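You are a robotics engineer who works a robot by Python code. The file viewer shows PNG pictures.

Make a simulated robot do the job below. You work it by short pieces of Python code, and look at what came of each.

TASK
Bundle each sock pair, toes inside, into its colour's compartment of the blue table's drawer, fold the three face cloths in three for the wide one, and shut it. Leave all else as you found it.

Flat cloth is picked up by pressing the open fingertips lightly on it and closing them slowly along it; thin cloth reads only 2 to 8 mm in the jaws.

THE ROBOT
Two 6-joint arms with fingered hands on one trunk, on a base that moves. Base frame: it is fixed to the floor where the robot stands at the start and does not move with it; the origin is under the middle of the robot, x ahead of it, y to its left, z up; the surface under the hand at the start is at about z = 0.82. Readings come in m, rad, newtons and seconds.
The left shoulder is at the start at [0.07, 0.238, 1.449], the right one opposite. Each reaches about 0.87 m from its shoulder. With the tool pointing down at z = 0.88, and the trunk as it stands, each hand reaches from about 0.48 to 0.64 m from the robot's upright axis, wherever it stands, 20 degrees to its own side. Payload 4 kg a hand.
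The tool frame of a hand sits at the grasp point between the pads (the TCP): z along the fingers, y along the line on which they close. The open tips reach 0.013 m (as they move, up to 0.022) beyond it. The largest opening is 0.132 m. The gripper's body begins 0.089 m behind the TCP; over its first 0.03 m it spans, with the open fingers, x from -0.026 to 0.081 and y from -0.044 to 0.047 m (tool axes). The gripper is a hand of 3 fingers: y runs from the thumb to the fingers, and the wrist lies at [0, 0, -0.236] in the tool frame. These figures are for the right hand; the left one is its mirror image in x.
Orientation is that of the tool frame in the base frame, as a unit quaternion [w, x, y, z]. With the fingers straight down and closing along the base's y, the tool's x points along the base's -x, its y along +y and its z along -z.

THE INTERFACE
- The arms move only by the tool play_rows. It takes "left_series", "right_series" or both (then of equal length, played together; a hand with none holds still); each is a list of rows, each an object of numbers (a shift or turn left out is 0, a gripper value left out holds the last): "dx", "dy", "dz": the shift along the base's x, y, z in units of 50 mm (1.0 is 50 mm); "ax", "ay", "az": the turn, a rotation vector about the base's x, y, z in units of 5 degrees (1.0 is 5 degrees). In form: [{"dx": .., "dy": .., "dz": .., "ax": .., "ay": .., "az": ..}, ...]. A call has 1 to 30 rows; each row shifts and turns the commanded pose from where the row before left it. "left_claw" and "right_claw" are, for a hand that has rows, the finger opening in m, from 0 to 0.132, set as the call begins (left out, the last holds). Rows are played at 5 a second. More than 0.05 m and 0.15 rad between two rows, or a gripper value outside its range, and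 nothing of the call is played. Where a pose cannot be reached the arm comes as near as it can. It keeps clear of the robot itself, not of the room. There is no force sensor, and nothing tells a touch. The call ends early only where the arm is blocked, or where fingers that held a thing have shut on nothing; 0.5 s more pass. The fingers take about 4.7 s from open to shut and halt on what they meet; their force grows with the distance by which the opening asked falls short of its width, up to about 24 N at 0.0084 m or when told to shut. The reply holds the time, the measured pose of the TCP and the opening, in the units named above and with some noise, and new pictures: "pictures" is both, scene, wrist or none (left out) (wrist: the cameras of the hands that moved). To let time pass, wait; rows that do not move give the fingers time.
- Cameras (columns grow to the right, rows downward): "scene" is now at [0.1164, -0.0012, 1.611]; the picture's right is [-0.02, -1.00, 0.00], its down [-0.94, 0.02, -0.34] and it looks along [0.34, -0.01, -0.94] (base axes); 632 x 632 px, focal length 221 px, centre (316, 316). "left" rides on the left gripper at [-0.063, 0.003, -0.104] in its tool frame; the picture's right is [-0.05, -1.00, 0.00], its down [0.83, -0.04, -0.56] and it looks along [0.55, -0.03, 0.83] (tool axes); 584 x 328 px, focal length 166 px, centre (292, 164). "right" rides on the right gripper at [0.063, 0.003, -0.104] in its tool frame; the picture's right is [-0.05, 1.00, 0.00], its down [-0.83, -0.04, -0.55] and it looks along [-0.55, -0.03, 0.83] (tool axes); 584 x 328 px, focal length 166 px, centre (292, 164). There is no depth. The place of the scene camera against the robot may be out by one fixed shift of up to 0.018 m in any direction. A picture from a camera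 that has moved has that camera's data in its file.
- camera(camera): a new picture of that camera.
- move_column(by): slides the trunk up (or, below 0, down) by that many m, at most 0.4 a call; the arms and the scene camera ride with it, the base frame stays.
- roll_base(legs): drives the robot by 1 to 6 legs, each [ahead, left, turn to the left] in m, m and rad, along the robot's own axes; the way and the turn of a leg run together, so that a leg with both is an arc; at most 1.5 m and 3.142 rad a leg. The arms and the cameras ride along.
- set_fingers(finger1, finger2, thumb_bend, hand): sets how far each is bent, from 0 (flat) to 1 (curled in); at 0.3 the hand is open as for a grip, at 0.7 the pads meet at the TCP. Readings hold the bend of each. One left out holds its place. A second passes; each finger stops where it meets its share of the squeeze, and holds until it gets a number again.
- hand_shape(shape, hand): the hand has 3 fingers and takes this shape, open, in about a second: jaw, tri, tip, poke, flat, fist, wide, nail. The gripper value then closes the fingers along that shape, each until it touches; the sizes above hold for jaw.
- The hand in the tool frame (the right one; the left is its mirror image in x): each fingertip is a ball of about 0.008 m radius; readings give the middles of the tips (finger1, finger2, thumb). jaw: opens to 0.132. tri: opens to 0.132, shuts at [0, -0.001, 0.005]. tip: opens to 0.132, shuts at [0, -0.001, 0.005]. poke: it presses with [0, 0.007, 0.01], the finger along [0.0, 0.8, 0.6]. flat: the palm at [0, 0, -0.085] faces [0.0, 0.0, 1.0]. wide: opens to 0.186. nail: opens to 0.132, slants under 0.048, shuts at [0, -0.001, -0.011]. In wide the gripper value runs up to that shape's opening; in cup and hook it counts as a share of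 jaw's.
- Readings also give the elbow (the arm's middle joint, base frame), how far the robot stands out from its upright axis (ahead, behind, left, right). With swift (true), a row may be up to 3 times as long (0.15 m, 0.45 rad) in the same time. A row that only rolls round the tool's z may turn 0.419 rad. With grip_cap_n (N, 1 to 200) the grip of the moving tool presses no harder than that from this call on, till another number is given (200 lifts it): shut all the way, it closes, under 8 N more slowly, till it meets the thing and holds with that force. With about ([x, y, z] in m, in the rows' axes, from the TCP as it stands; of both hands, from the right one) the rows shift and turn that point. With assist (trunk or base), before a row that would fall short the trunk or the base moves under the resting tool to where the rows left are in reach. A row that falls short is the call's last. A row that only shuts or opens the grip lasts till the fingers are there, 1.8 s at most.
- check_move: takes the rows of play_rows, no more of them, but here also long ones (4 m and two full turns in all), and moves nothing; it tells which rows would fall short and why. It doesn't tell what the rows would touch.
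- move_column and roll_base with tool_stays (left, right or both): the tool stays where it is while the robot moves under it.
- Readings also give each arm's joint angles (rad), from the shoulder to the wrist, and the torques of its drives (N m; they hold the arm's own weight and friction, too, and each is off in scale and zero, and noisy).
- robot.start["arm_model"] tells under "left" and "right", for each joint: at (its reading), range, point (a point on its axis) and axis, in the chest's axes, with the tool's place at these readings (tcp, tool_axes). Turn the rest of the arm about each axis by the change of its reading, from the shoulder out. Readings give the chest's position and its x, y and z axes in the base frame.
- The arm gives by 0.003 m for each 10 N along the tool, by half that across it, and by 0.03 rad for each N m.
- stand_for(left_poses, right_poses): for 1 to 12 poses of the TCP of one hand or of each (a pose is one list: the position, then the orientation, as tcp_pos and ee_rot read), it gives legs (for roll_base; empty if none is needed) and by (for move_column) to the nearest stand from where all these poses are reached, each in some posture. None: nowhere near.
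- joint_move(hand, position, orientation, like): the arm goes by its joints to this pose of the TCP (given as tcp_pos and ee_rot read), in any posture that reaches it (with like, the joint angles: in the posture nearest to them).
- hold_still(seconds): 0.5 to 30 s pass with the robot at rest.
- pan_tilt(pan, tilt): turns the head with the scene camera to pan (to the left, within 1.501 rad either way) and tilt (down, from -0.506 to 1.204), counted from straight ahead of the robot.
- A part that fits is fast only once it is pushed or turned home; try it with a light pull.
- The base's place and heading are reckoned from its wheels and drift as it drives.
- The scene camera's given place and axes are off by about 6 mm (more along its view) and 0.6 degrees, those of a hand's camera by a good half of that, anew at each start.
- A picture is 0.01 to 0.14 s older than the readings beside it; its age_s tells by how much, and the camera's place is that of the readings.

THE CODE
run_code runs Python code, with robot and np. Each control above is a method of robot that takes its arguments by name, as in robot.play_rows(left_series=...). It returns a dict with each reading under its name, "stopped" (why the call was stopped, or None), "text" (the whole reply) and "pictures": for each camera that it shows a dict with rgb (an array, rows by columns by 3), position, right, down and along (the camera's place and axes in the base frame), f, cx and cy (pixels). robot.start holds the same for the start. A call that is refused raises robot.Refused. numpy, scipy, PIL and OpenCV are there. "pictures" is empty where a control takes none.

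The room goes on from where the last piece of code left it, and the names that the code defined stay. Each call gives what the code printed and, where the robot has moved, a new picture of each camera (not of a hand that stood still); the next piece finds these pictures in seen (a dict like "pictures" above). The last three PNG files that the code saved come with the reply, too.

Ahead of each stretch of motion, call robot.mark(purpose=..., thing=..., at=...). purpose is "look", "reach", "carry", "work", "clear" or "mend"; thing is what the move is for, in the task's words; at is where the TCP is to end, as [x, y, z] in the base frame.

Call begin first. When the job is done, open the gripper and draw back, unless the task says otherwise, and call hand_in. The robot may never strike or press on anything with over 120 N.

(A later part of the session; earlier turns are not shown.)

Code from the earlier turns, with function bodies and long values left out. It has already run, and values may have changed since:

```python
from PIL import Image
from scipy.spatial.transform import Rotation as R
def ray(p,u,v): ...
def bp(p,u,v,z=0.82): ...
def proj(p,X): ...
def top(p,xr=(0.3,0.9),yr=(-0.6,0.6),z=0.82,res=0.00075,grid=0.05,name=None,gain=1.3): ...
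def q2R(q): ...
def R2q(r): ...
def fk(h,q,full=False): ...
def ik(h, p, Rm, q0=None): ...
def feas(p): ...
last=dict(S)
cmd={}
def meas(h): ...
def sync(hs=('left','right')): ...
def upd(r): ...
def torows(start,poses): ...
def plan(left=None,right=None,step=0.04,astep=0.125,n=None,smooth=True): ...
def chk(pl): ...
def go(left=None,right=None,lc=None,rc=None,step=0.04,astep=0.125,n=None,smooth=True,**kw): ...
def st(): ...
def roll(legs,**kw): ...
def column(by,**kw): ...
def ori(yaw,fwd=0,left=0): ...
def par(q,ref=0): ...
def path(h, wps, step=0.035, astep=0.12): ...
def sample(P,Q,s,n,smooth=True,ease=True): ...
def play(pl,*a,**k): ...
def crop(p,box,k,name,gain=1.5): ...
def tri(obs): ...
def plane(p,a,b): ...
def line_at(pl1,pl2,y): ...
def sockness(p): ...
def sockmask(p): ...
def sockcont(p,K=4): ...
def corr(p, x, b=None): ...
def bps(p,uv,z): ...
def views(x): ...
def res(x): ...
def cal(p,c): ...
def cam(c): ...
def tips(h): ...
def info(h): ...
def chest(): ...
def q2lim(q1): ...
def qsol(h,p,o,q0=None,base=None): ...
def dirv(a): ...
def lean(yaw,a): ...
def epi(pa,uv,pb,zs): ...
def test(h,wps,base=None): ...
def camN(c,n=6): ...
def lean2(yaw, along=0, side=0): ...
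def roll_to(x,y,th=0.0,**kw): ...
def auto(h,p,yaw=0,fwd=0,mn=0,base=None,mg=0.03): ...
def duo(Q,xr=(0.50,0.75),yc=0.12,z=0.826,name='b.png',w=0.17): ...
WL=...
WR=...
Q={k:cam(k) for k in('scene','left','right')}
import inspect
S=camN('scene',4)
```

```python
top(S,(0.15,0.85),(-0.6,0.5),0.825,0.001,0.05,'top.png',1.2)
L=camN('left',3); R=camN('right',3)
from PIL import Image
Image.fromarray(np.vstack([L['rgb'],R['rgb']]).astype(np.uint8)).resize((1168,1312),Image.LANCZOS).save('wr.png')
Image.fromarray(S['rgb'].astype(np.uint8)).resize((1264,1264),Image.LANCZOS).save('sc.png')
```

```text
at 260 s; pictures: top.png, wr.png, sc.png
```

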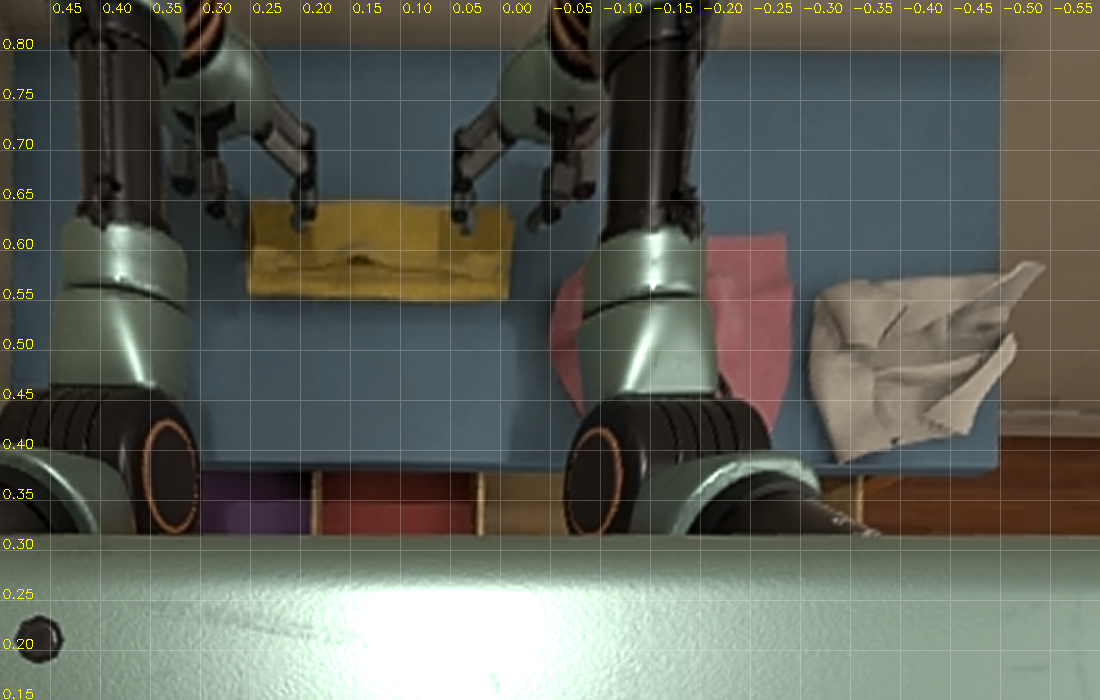

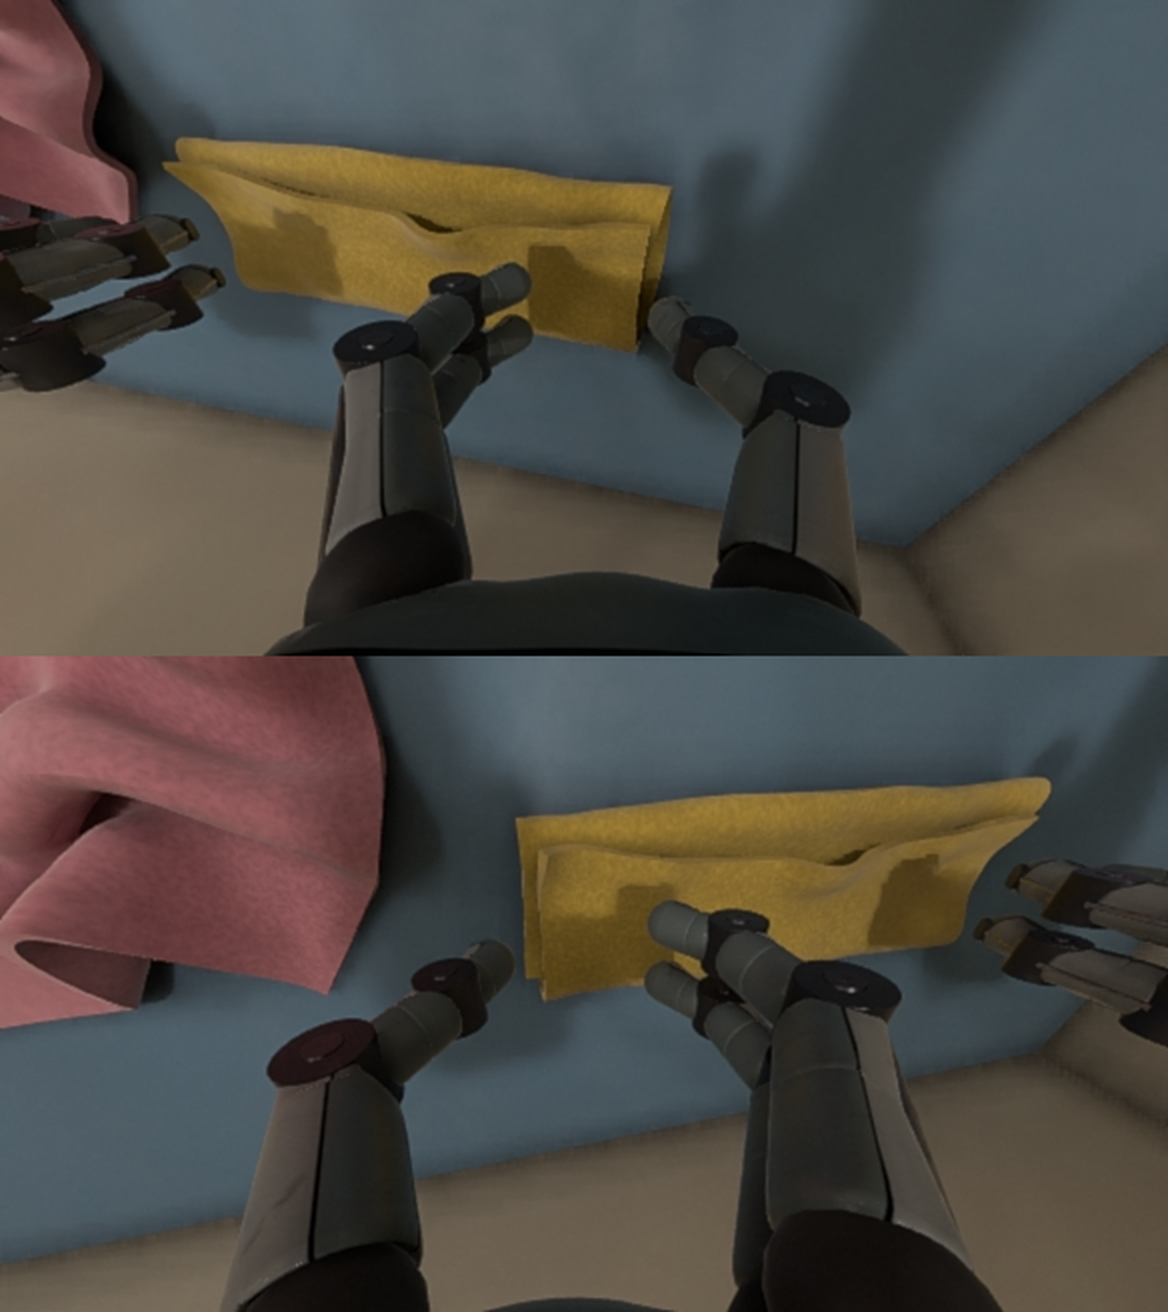

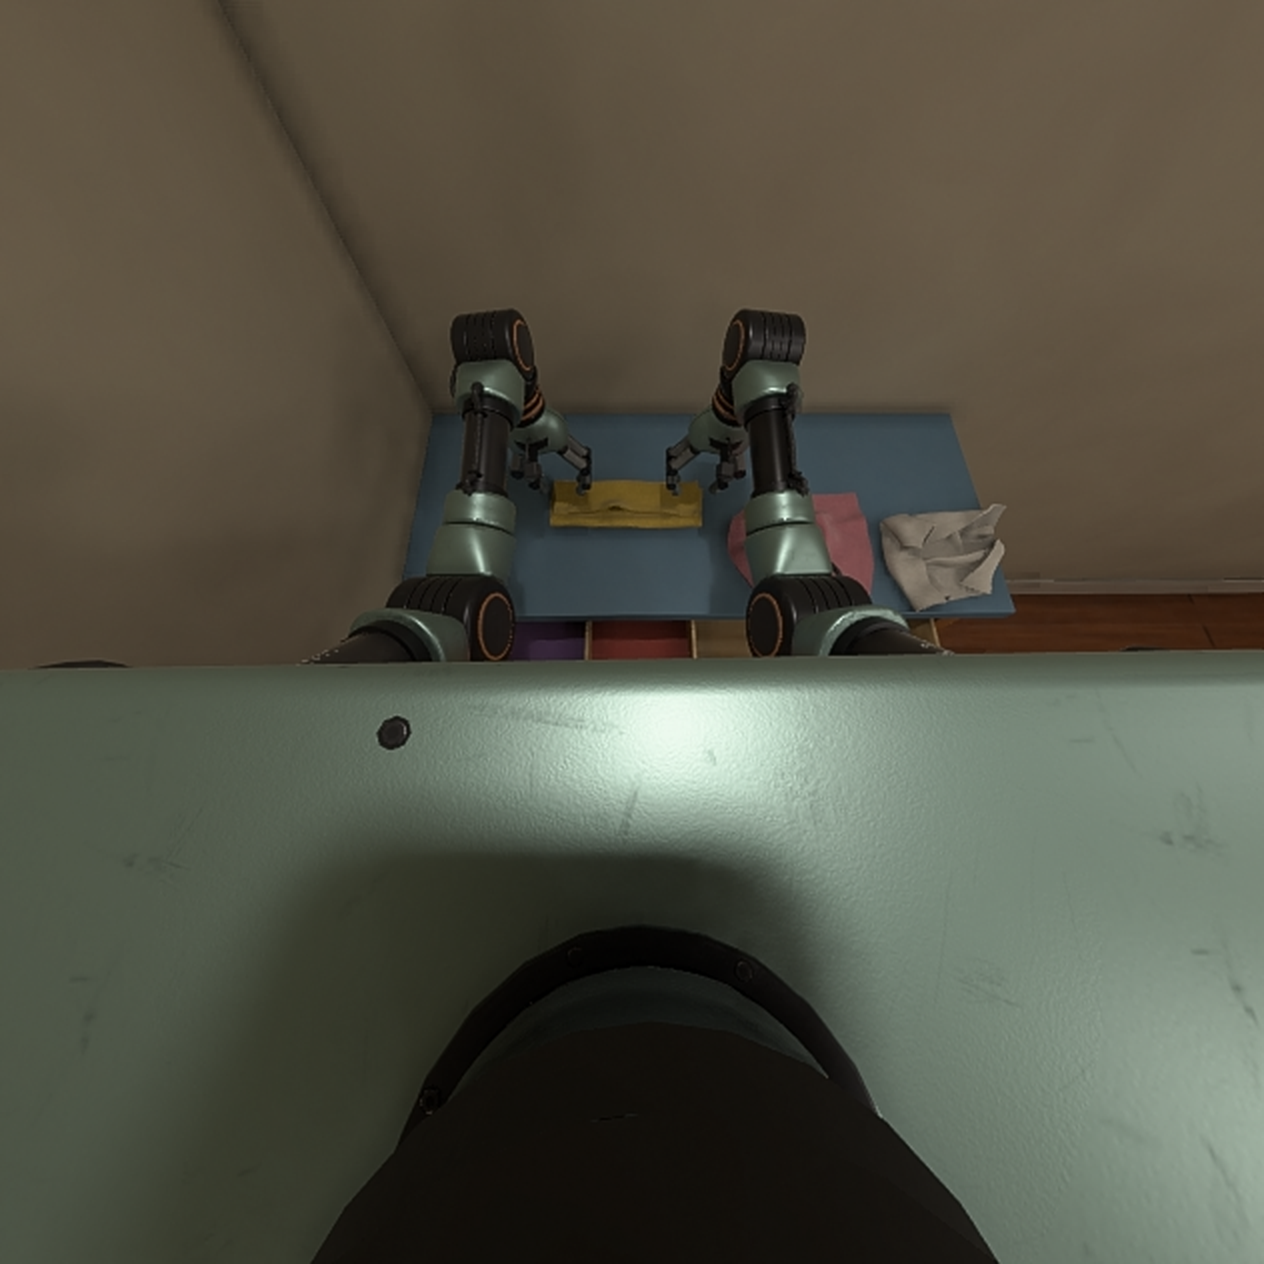

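```python
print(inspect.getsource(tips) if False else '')
for h in ['left','right']:
    print(h, tips(h))
print({k:(v if not isinstance(v,(list,np.ndarray)) else np.round(v,3)) for k,v in last.items() if k not in ('pictures','text')}.keys())
print(last['text'][:3000])
print(cmd)
```

```text
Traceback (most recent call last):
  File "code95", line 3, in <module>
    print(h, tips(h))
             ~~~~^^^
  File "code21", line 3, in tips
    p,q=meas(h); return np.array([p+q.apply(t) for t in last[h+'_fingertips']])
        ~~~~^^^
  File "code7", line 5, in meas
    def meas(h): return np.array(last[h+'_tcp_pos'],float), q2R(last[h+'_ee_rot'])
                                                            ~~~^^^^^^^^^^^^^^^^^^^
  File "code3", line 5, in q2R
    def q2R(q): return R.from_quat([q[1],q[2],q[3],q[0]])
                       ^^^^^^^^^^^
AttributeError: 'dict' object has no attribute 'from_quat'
at 260 s; pictures: none, as the robot has not moved
```

```python
from scipy.spatial.transform import Rotation as R
for h in ['left','right']:
    print(h, np.round(tips(h),4))
print(last['text'][:3000])
print(cmd)
```

```text
left [[0.5827 0.1955 0.8858]
 [0.6066 0.1955 0.8861]
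 [0.595  0.2575 0.876 ]]
right [[ 0.5804  0.04    0.8852]
 [ 0.6047  0.0401  0.8857]
 [ 0.5911 -0.0215  0.8767]]
time: 259.6
left_tcp_pos: [0.595, 0.2267, 0.8855]
left_ee_rot: [0.088, 0.996, -0.003, 0.0]
left_grip_width: 0.0464
left_shape: jaw
left_bend: [0.56, 0.56, 0.56]
left_fingertips: [[-0.0121, 0.0308, 0.0052], [0.0118, 0.0307, 0.0049], [-0.0002, -0.032, 0.004]]
left_joint angles: [0.567, -0.209, 0.0, 1.253, -0.002, -1.81, -1.468]
left_joint torques: [13.79, -2.47, -0.49, 5.87, 0.28, 0.14, 0.12]
left_elbow: [0.281, 0.294, 1.068]
right_tcp_pos: [0.5922, 0.0092, 0.8857]
right_ee_rot: [-0.001, 0.004, 0.996, 0.089]
right_grip_width: 0.046
right_shape: jaw
right_bend: [0.56, 0.56, 0.56]
right_fingertips: [[0.012, 0.0301, 0.006], [-0.0123, 0.0305, 0.0055], [0.0008, -0.0318, 0.0034]]
right_joint angles: [0.553, -0.187, 0.0, 1.283, 0.017, -1.826, -1.459]
right_joint torques: [14.41, -2.35, 0.11, 5.94, 0.21, 0.16, -0.01]
right_elbow: [0.279, -0.055, 1.064]
trunk travel left (down, up): [-0.762, 0.178]
robot x, y, heading: [0.0153, 0.1229, 0.0]
stands out: [0.62, 0.27, 0.3, 0.3]
chest position: [0.0209, 0.122, 1.3162]
chest axes: [[1.0, 0.0025, -0.0023], [-0.0025, 1.0, 0.0], [0.0023, 0.0, 1.0]]
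head pan, tilt: [-0.017, 1.22]
{'left': (array([0.595 , 0.2267, 0.8855]), Rotation.from_matrix(array([[ 1.    , -0.006 , -0.0005],
                            [-0.006 , -0.9845, -0.1753],
                            [ 0.0005,  0.1753, -0.9845]]))), 'right': (array([0.5922, 0.0092, 0.8857]), Rotation.from_matrix(array([[-1.    ,  0.0081, -0.0013],
                            [ 0.0078,  0.9841,  0.1773],
                            [ 0.0027,  0.1773, -0.9842]])))}
at 260 s; pictures: none, as the robot has not moved
```

```python
robot.mark(purpose='reach',thing='yellow face cloth (folded), both ends',at=[0.603,0.231,0.8375])
r=go(left=[((0.603,0.232,0.855),(-90,0,-10)),((0.603,0.232,0.8375),(-90,0,-10))],
     right=[((0.597,0.009,0.855),(90,0,10)),((0.597,0.009,0.8375),(90,0,10))],step=0.015)
st()
for h in ['left','right']: print(h, np.round(tips(h),4))
def wr(name='wr.png',n=2):
    a=camN('left',n); b=camN('right',n)
    Image.fromarray(np.clip(np.vstack([a['rgb'],b['rgb']])*1.25,0,255).astype(np.uint8)).resize((1168,1312),Image.LANCZOS).save(name)
    return a,b
PL,PR=wr()
```

```text
left tcp [0.6032 0.2324 0.8393] err mm [0.2 0.4 1.8] rot err 0.003 w 0.0464 q [0.581, -0.178, 0.0, 1.089, 0.024, -1.66, -1.471]
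right tcp [0.5976 0.0089 0.8394] err mm [ 0.6 -0.1  1.9] rot err 0.003 w 0.0464 q [0.557, -0.169, 0.0, 1.131, 0.031, -1.679, -1.478]
base [0.0155, 0.123, 0.0] chest [0.0205, 0.1222, 1.3164] t 261.1
left [[0.5912 0.2011 0.8395]
 [0.6151 0.2013 0.8398]
 [0.6029 0.2632 0.8298]]
right [[ 0.5857  0.0404  0.8397]
 [ 0.6098  0.0399  0.8393]
 [ 0.5978 -0.0208  0.8294]]
at 261 s; pictures: scene, right, left, wr.png
```

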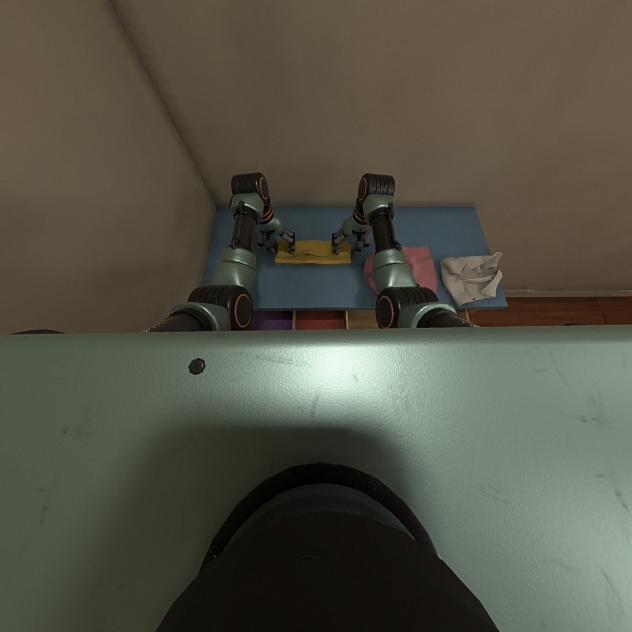

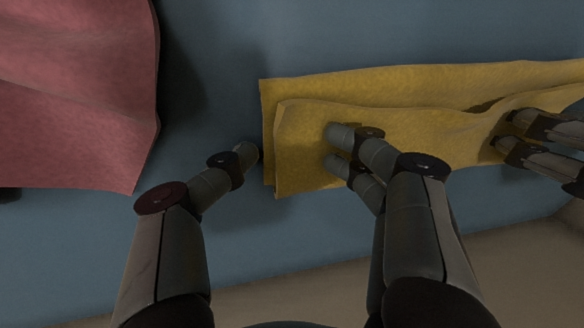

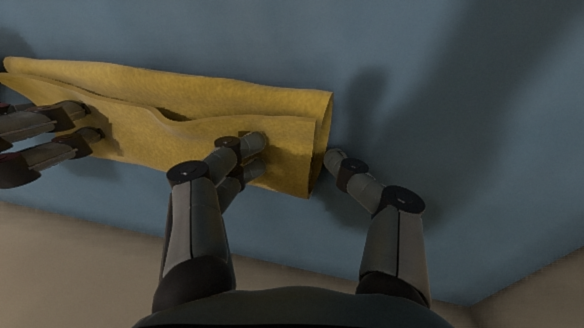

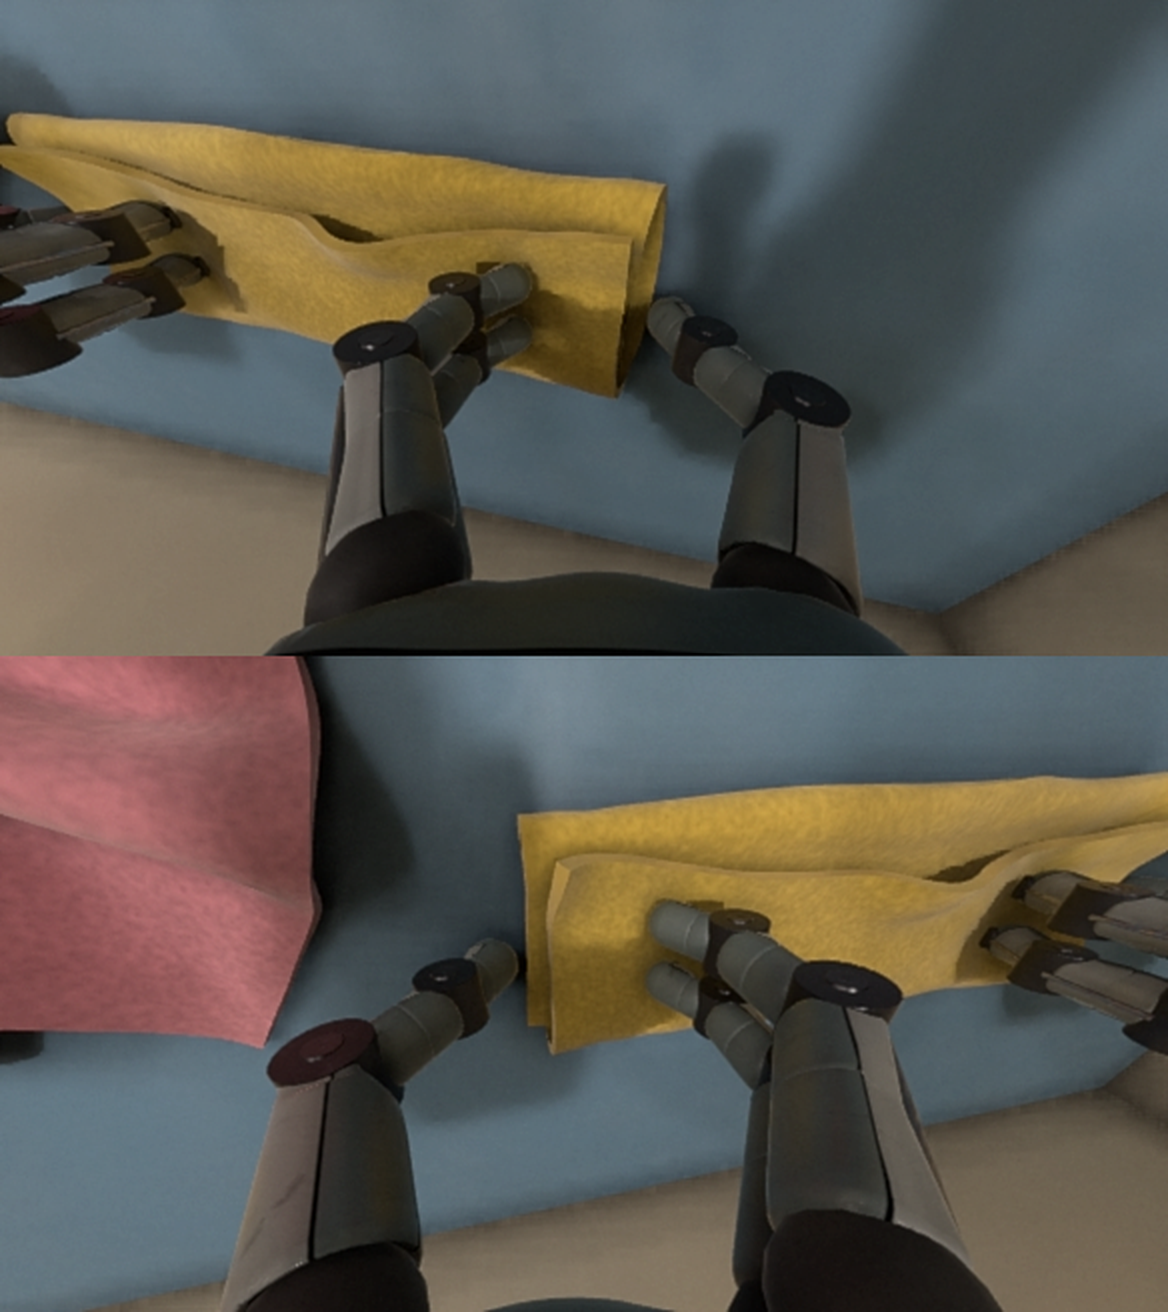

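```python
robot.mark(purpose='reach',thing='yellow face cloth (folded), pinch both ends',at=[0.603,0.213,0.8375])
r=go(left=[((0.603,0.213,0.8375),(-90,0,-16))],right=[((0.597,0.028,0.8375),(90,0,16))],lc=0,rc=0,n=8,smooth=False)
print(r['stopped'] if isinstance(r,dict) else r)
st()
def gap(h):
    t=np.array(last[h+'_fingertips']); return np.round([t[0,1]-t[2,1],t[1,1]-t[2,1]],4)
for h in ['left','right']: print(h, np.round(tips(h),4), gap(h))
PL,PR=wr()
```

```text
None
left tcp [0.604  0.2129 0.84  ] err mm [ 1.  -0.1  2.5] rot err 0.007 w 0.0072 q [0.579, -0.169, 0.0, 1.079, 0.133, -1.634, -1.475]
right tcp [0.5981 0.0279 0.8398] err mm [ 1.1 -0.1  2.3] rot err 0.004 w 0.0015 q [0.557, -0.159, 0.0, 1.117, 0.143, -1.655, -1.475]
base [0.0155, 0.1229, 0.0] chest [0.0202, 0.1219, 1.3163] t 263.2
left [[0.5917 0.2017 0.8372]
 [0.6171 0.2003 0.8372]
 [0.6038 0.2288 0.8308]] [0.0279 0.0291]
right [[0.5858 0.0394 0.8361]
 [0.6107 0.0406 0.8369]
 [0.5982 0.0146 0.8311]] [0.0253 0.0266]
at 263 s; pictures: scene, right, left, wr.png
```

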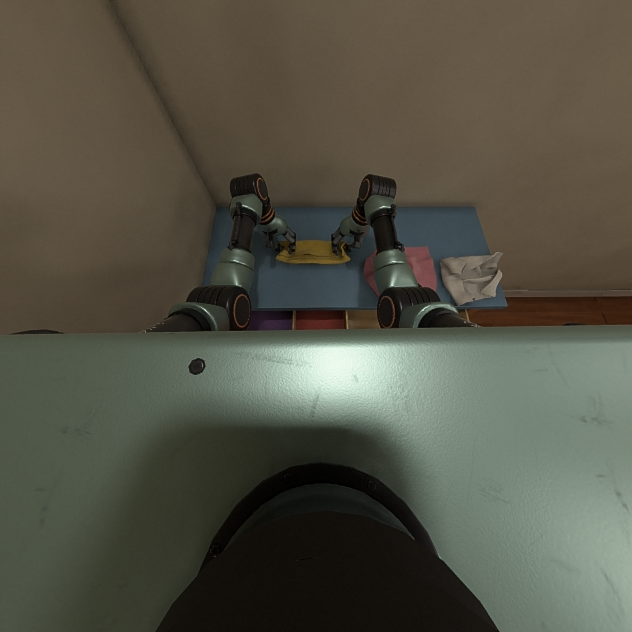

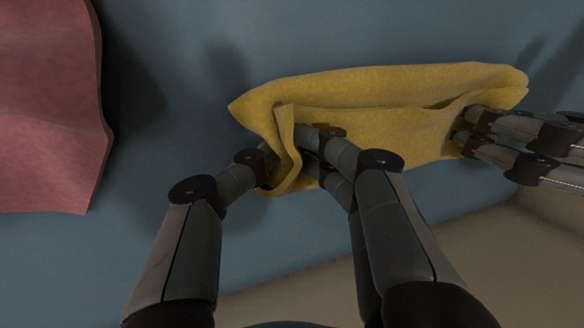

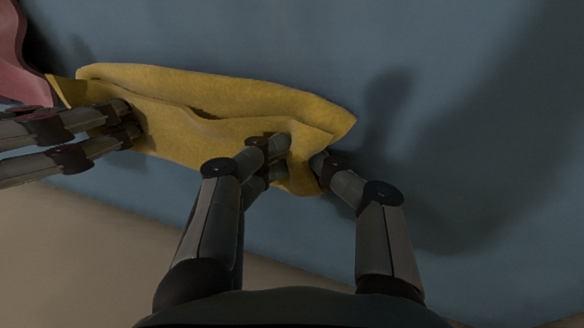

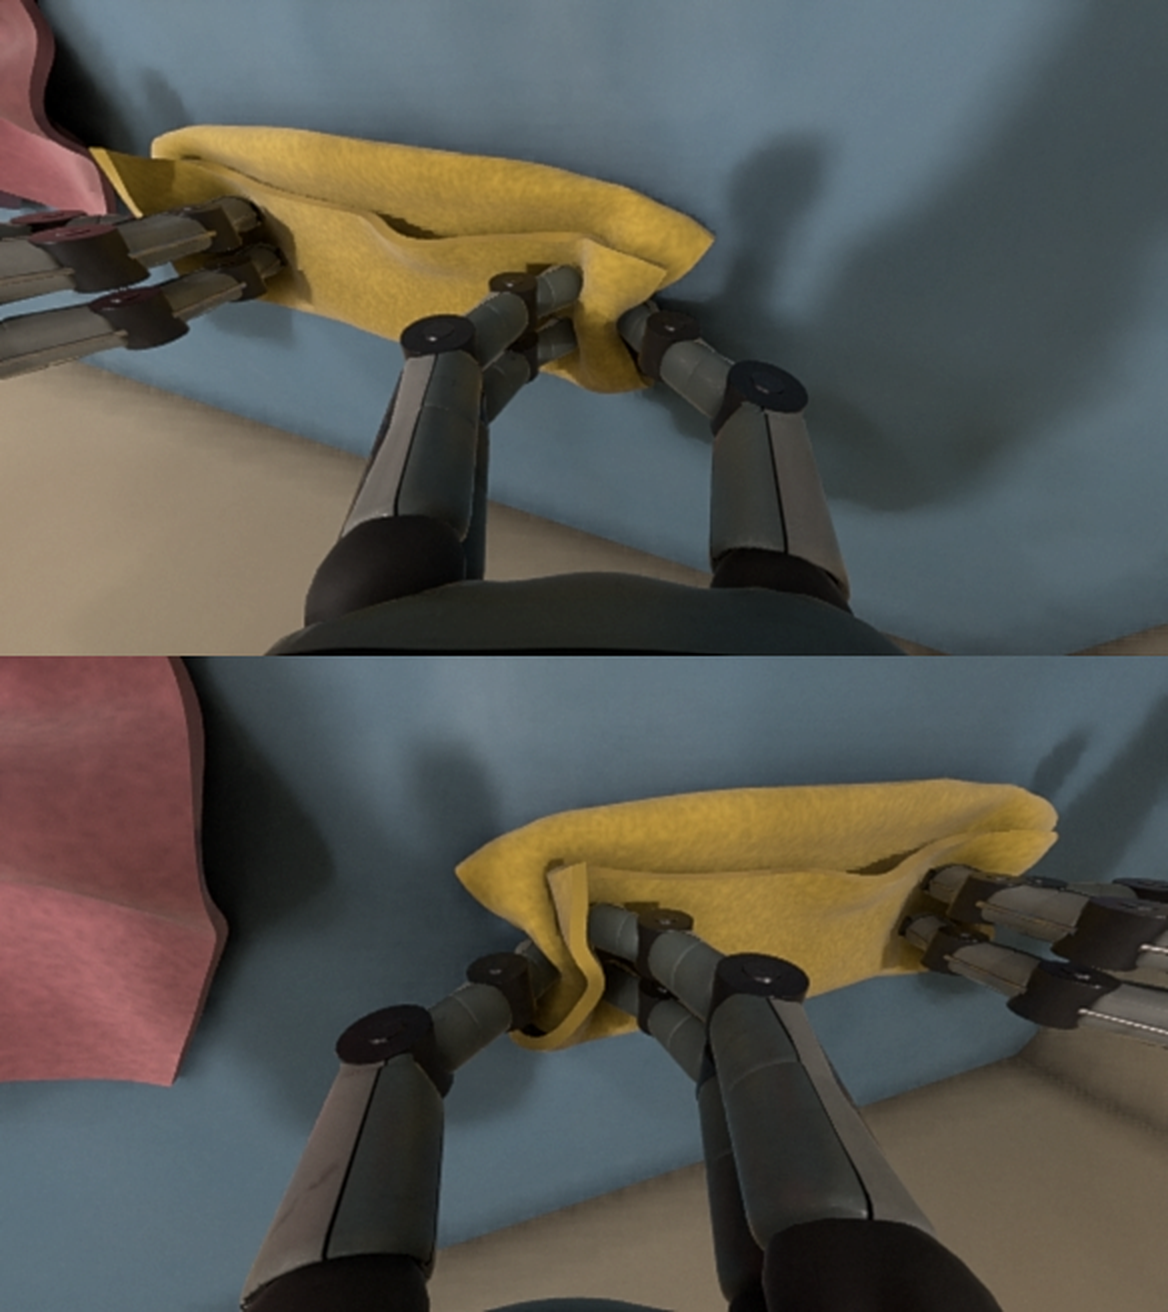

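```python
for bx in [-0.15,-0.19,-0.23]:
    print('base',bx)
    for h,s in [('left',1),('right',-1)]:
        wps=[((0.305,-0.19+s*0.095,0.90),(-90*s,25,-16*s)),((0.305,-0.19+s*0.095,0.78),(-90*s,30,-16*s)),((0.33,-0.19+s*0.095,0.74),(-90*s,35,-14*s)),((0.395,-0.19+s*0.095,0.72),(-90*s,35,-12*s)),((0.395,-0.19+s*0.115,0.72),(-90*s,35,-8*s))]
        print(h,test(h,wps,base=(bx,-0.19,0,1.316)))
```

```text
base -0.15
NO  [ 0.305 -0.095  0.9  ] [-90  25 -16] [-0.14 -0.4   0.    2.11 -0.05 -1.55 -1.73] 0.0051
NO  [ 0.305 -0.095  0.78 ] [-90  30 -16] [-0.25 -0.29  0.    1.8   0.06 -1.05 -1.73] 0.0
NO  [ 0.33  -0.095  0.74 ] [-90  35 -14] [-0.2  -0.26  0.    1.6   0.06 -0.81 -1.73] 0.0
NO  [ 0.395 -0.095  0.72 ] [-90  35 -12] [ 0.03 -0.23  0.    1.31  0.01 -0.74 -1.64] 0.0
NO  [ 0.395 -0.075  0.72 ] [-90  35  -8] [ 0.02 -0.22  0.    1.33 -0.07 -0.75 -1.59] 0.0
left None
NO  [ 0.305 -0.285  0.9  ] [90 25 16] [-0.14 -0.4   0.    2.11 -0.05 -1.55 -1.73] 0.005
NO  [ 0.305 -0.285  0.78 ] [90 30 16] [-0.25 -0.29  0.    1.8   0.06 -1.05 -1.73] 0.0
NO  [ 0.33  -0.285  0.74 ] [90 35 14] [-0.2  -0.26  0.    1.6   0.06 -0.81 -1.73] 0.0
NO  [ 0.395 -0.285  0.72 ] [90 35 12] [ 0.03 -0.23  0.    1.31  0.01 -0.74 -1.64] 0.0
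NO  [ 0.395 -0.305  0.72 ] [90 35  8] [ 0.02 -0.22  0.    1.33 -0.07 -0.75 -1.59] 0.0
right None
base -0.19
NO  [ 0.305 -0.095  0.9  ] [-90  25 -16] [-0.02 -0.37  0.    1.99 -0.06 -1.54 -1.67] 0.0
NO  [ 0.305 -0.095  0.78 ] [-90  30 -16] [-0.12 -0.26  0.    1.69  0.07 -1.06 -1.69] 0.0
NO  [ 0.33  -0.095  0.74 ] [-90  35 -14] [-0.07 -0.24  0.    1.48  0.06 -0.81 -1.69] 0.0
NO  [ 0.395 -0.095  0.72 ] [-90  35 -12] [ 0.17 -0.2   0.    1.15  0.02 -0.71 -1.61] 0.0
NO  [ 0.395 -0.075  0.72 ] [-90  35  -8] [ 0.16 -0.2   0.    1.17 -0.07 -0.73 -1.56] 0.0
left None
NO  [ 0.305 -0.285  0.9  ] [90 25 16] [-0.02 -0.37  0.    1.99 -0.06 -1.54 -1.67] 0.0
NO  [ 0.305 -0.285  0.78 ] [90 30 16] [-0.12 -0.26  0.    1.69  0.07 -1.06 -1.69] 0.0
NO  [ 0.33  -0.285  0.74 ] [90 35 14] [-0.07 -0.24  0.    1.48  0.06 -0.81 -1.69] 0.0
NO  [ 0.395 -0.285  0.72 ] [90 35 12] [ 0.17 -0.2   0.    1.15  0.02 -0.71 -1.61] 0.0
NO  [ 0.395 -0.305  0.72 ] [90 35  8] [ 0.16 -0.2   0.    1.17 -0.07 -0.73 -1.56] 0.0
right None
base -0.23
NO  [ 0.305 -0.095  0.9  ] [-90  25 -16] [ 0.11 -0.31  0.    1.85 -0.02 -1.52 -1.61] 0.0
NO  [ 0.305 -0.095  0.78 ] [-90  30 -16] [ 0.01 -0.23  0.    1.56  0.08 -1.05 -1.65] 0.0
NO  [ 0.33  -0.095  0.74 ] [-90  35 -14] [ 0.06 -0.21  0.    1.34  0.07 -0.8  -1.66] 0.0
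NO  [ 0.395 -0.095  0.72 ] [-90  35 -12] [ 0.33 -0.18  0.    0.94  0.03 -0.66 -1.59] 0.0
NO  [ 0.395 -0.075  0.72 ] [-90  35  -8] [ 0.32 -0.18  0.    0.97 -0.06 -0.67 -1.53] 0.0
left None
NO  [ 0.305 -0.285  0.9  ] [90 25 16] [ 0.11 -0.31  0.    1.85 -0.02 -1.52 -1.61] 0.0
NO  [ 0.305 -0.285  0.78 ] [90 30 16] [ 0.01 -0.23  0.    1.56  0.08 -1.05 -1.65] 0.0
NO  [ 0.33  -0.285  0.74 ] [90 35 14] [ 0.06 -0.21  0.    1.34  0.07 -0.8  -1.66] 0.0
NO  [ 0.395 -0.285  0.72 ] [90 35 12] [ 0.33 -0.18  0.    0.94  0.03 -0.66 -1.59] 0.0
NO  [ 0.395 -0.305  0.72 ] [90 35  8] [ 0.32 -0.18  0.    0.97 -0.06 -0.67 -1.53] 0.0
right None
at 263 s; pictures: none, as the robot has not moved
```

```python
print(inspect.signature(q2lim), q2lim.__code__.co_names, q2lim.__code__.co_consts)
print(qsol('left',(0.395,-0.095,0.72),(-90,35,-12),None,(-0.3,-0.19,0,1.22)))
for q1 in [0,0.2,0.4,0.5,0.6,0.7,0.8,1.0,1.2]:
    try: print(q1,q2lim(np.array([q1,0,0,1.2,0,0,0])))
    except Exception as e: print(q1,q2lim(q1))
```

```text
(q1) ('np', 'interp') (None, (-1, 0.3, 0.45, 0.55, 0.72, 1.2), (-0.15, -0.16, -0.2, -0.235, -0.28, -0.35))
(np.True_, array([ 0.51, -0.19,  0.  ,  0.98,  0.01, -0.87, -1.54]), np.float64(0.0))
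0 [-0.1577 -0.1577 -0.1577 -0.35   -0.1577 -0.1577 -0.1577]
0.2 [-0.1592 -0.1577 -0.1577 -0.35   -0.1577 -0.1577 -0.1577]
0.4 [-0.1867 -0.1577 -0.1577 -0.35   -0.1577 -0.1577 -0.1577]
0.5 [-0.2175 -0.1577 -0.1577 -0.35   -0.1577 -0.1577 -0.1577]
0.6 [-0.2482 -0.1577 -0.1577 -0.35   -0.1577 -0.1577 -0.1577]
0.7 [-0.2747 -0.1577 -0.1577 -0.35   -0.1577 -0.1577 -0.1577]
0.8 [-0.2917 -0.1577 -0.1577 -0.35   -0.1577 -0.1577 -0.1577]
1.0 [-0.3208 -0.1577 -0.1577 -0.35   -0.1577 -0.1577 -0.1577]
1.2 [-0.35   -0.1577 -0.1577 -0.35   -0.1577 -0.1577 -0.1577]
at 263 s; pictures: none, as the robot has not moved
```

```python
def marg(h,p,o,base):
    ok,q,e=qsol(h,p,o,None,base)
    return (round(float(q[1]-q2lim(q[0])),3), round(float(q[3]),2), round(float(q[5]),2), float(e))
s=1;h='left'
wps=[((0.305,-0.19+s*0.095,0.92),(-90*s,15,-20*s)),((0.305,-0.19+s*0.095,0.80),(-90*s,20,-20*s)),((0.32,-0.19+s*0.095,0.74),(-90*s,27,-18*s)),((0.395,-0.19+s*0.095,0.72),(-90*s,35,-14*s)),((0.395,-0.19+s*0.115,0.72),(-90*s,35,-10*s))]
for cz in [1.316,1.27,1.22]:
  for bx in [-0.23,-0.26,-0.29,-0.32]:
    print(cz,bx,[marg(h,p,o,(bx,-0.19,0,cz)) for p,o in wps])
```

```text
1.316 -0.23 [(-0.06, 1.77, -1.76, 0.0), (-0.021, 1.54, -1.32, 0.0), (-0.011, 1.33, -0.98, 0.0), (-0.002, 0.94, -0.65, 0.0), (0.005, 0.97, -0.67, 0.0)]
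1.316 -0.26 [(-0.017, 1.65, -1.72, 0.0), (-0.001, 1.42, -1.29, 0.0), (-0.001, 1.2, -0.95, 0.0), (0.057, 0.72, -0.58, 0.0), (0.05, 0.76, -0.6, 0.0)]
1.316 -0.29 [(0.027, 1.51, -1.67, 0.0), (0.028, 1.28, -1.25, 0.0), (0.028, 1.05, -0.91, 0.0), (0.141, 0.27, -0.39, 0.0), (0.124, 0.41, -0.46, 0.0)]
1.316 -0.32 [(0.081, 1.36, -1.61, 0.0), (0.067, 1.12, -1.2, 0.0), (0.074, 0.86, -0.85, 0.0), (0.15, 0.19, -0.34, 0.0214), (0.16, 0.19, -0.34, 0.0183)]
1.27 -0.23 [(-0.075, 1.84, -1.89, 0.0), (-0.041, 1.67, -1.46, 0.0), (-0.042, 1.5, -1.13, 0.0), (-0.03, 1.17, -0.83, 0.0), (-0.02, 1.19, -0.84, 0.0)]
1.27 -0.26 [(-0.023, 1.72, -1.84, 0.0), (-0.021, 1.55, -1.43, 0.0), (-0.021, 1.38, -1.1, 0.0), (0.014, 1.0, -0.78, 0.0), (0.011, 1.03, -0.8, 0.0)]
1.27 -0.29 [(0.034, 1.58, -1.79, 0.0), (0.008, 1.42, -1.39, 0.0), (-0.0, 1.25, -1.07, 0.0), (0.064, 0.79, -0.7, 0.0), (0.071, 0.83, -0.72, 0.0)]
1.27 -0.32 [(0.083, 1.44, -1.73, 0.0), (0.055, 1.27, -1.34, 0.0), (0.039, 1.09, -1.02, 0.0), (0.141, 0.44, -0.55, 0.0), (0.135, 0.51, -0.59, 0.0)]
1.22 -0.23 [(-0.073, 1.9, -2.01, 0.0027), (-0.071, 1.79, -1.6, 0.0), (-0.072, 1.66, -1.28, 0.0), (-0.06, 1.36, -0.99, 0.0), (-0.05, 1.38, -1.01, 0.0)]
1.22 -0.26 [(-0.01, 1.77, -1.97, 0.0), (-0.04, 1.67, -1.57, 0.0), (-0.041, 1.54, -1.26, 0.0), (-0.027, 1.21, -0.95, 0.0), (-0.017, 1.23, -0.97, 0.0)]
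1.22 -0.29 [(0.048, 1.64, -1.91, 0.0), (-0.007, 1.54, -1.53, 0.0), (-0.02, 1.41, -1.22, 0.0), (0.027, 1.04, -0.89, 0.0), (0.034, 1.07, -0.91, 0.0)]
1.22 -0.32 [(0.091, 1.5, -1.85, 0.0), (0.04, 1.4, -1.48, 0.0), (0.024, 1.27, -1.18, 0.0), (0.088, 0.83, -0.81, 0.0), (0.096, 0.86, -0.84, 0.0)]
at 263 s; pictures: none, as the robot has not moved
```

```python
robot.mark(purpose='carry',thing='yellow face cloth (folded) to the wide compartment',at=[0.395,-0.095,0.72])
yb=0.123
r=go(left=[((0.603,0.2135,0.865),(-90,2,-17)),((0.60,yb+0.094,0.935),(-90,12,-20))],
     right=[((0.598,0.028,0.865),(90,2,17)),((0.60,yb-0.094,0.935),(90,12,20))],step=0.02)
print(r['stopped']); st()
for h in ['left','right']: print(h, gap(h))
PL,PR=wr()
S=camN('scene',3); crop(S,(240,190,400,300),6,'c.png',1.4)
```

```text
None
left tcp [0.6005 0.217  0.935 ] err mm [0.5 0.  0. ] rot err 0.006 w 0.0068 q [0.45, -0.18, 0.0, 1.562, 0.178, -1.78, -1.459]
right tcp [0.6005 0.0293 0.9342] err mm [ 0.5  0.3 -0.8] rot err 0.004 w 0.0023 q [0.445, -0.182, 0.0, 1.567, 0.173, -1.777, -1.45]
base [0.0155, 0.123, 0.0] chest [0.0219, 0.1221, 1.3161] t 264.9
left [0.0194 0.0196]
right [0.0179 0.0199]
at 267 s; pictures: scene, right, left, wr.png, c.png
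```

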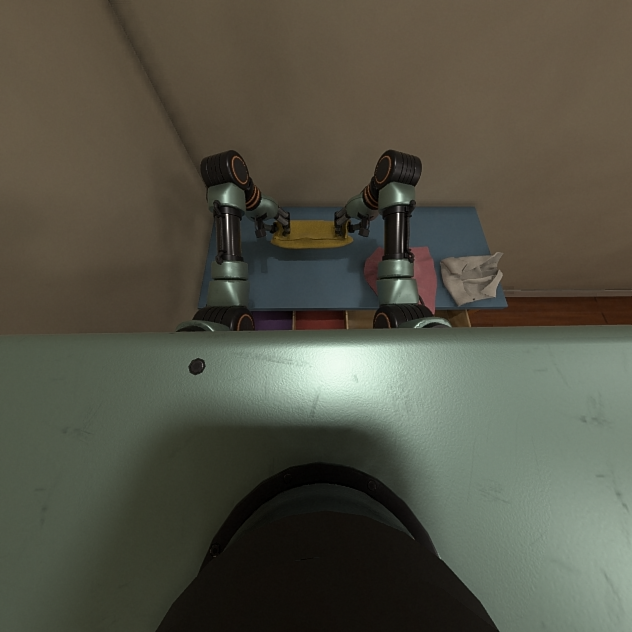

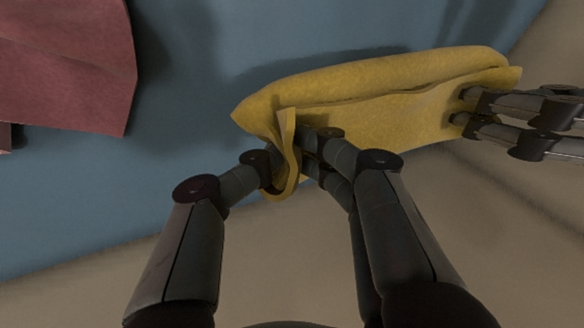

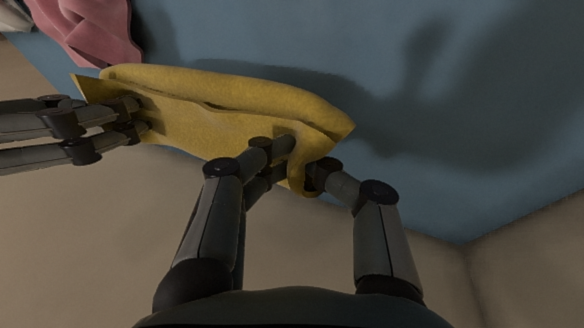

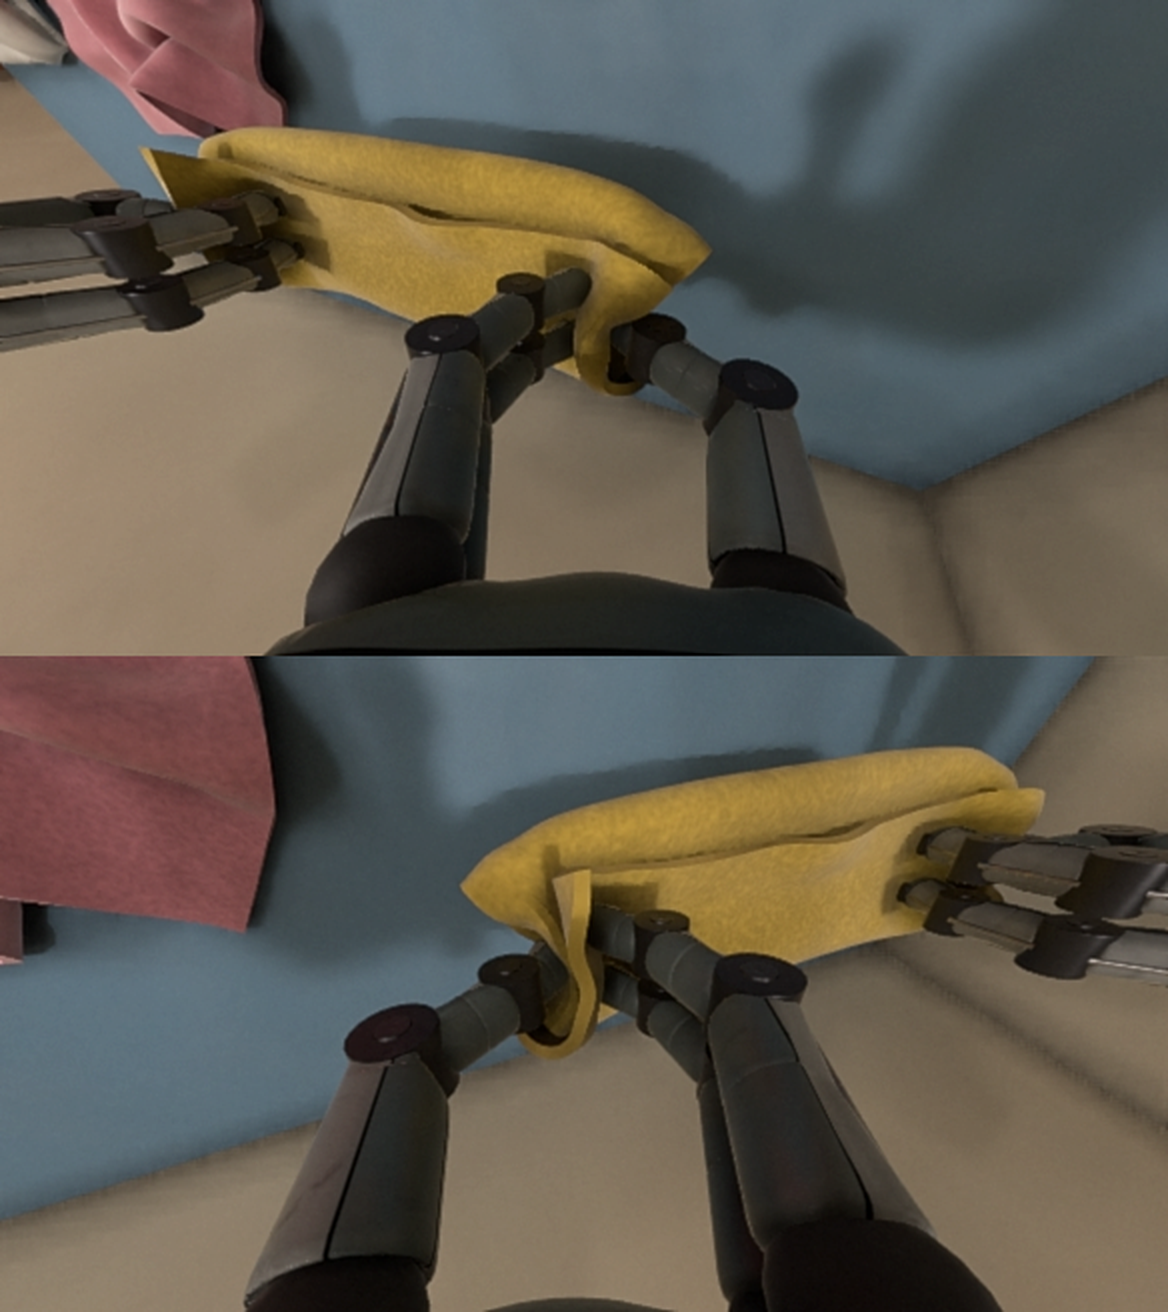

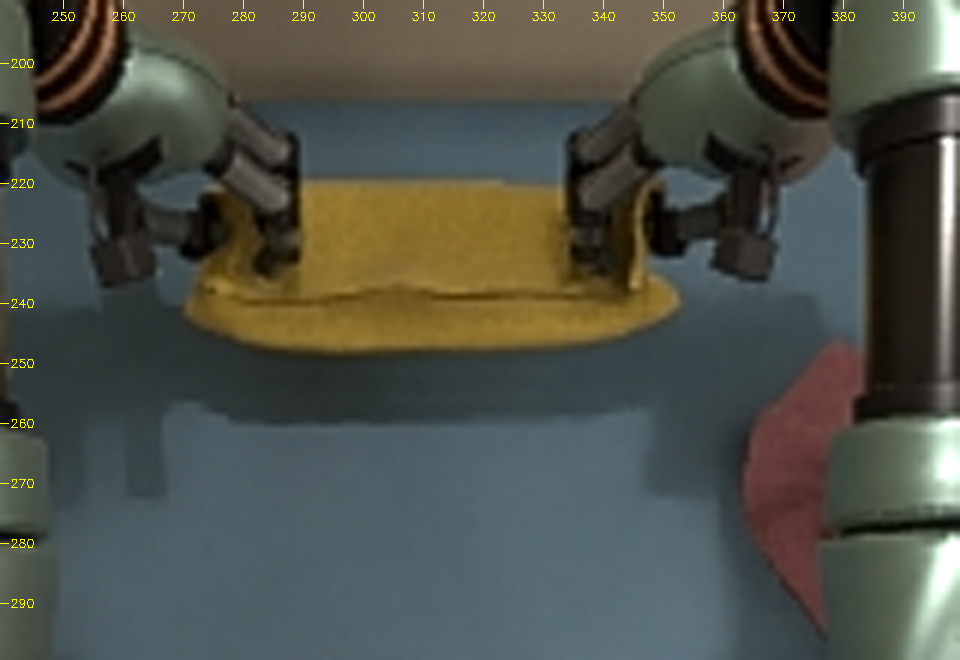

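```python
r=roll_to(-0.28,-0.19,0.0)
print(r['stopped']); st()
for h in ['left','right']: print(h, gap(h))
PL,PR=wr()
S=camN('scene',3); crop(S,(220,130,420,330),5,'c.png',1.4)
```

```text
None
left tcp [ 0.3129 -0.1001  0.9346] err mm [0. 0. 0.] rot err 0.0 w 0.0068 q [0.45, -0.182, 0.0, 1.56, 0.176, -1.778, -1.459]
right tcp [ 0.3124 -0.2873  0.9346] err mm [0. 0. 0.] rot err 0.0 w 0.0023 q [0.447, -0.182, 0.0, 1.567, 0.173, -1.778, -1.45]
base [-0.2684, -0.1937, 0.002] chest [-0.2662, -0.1931, 1.3162] t 269.8
left [0.0194 0.0196]
right [0.0179 0.0199]
at 272 s; pictures: scene, right, left, wr.png, c.png
```

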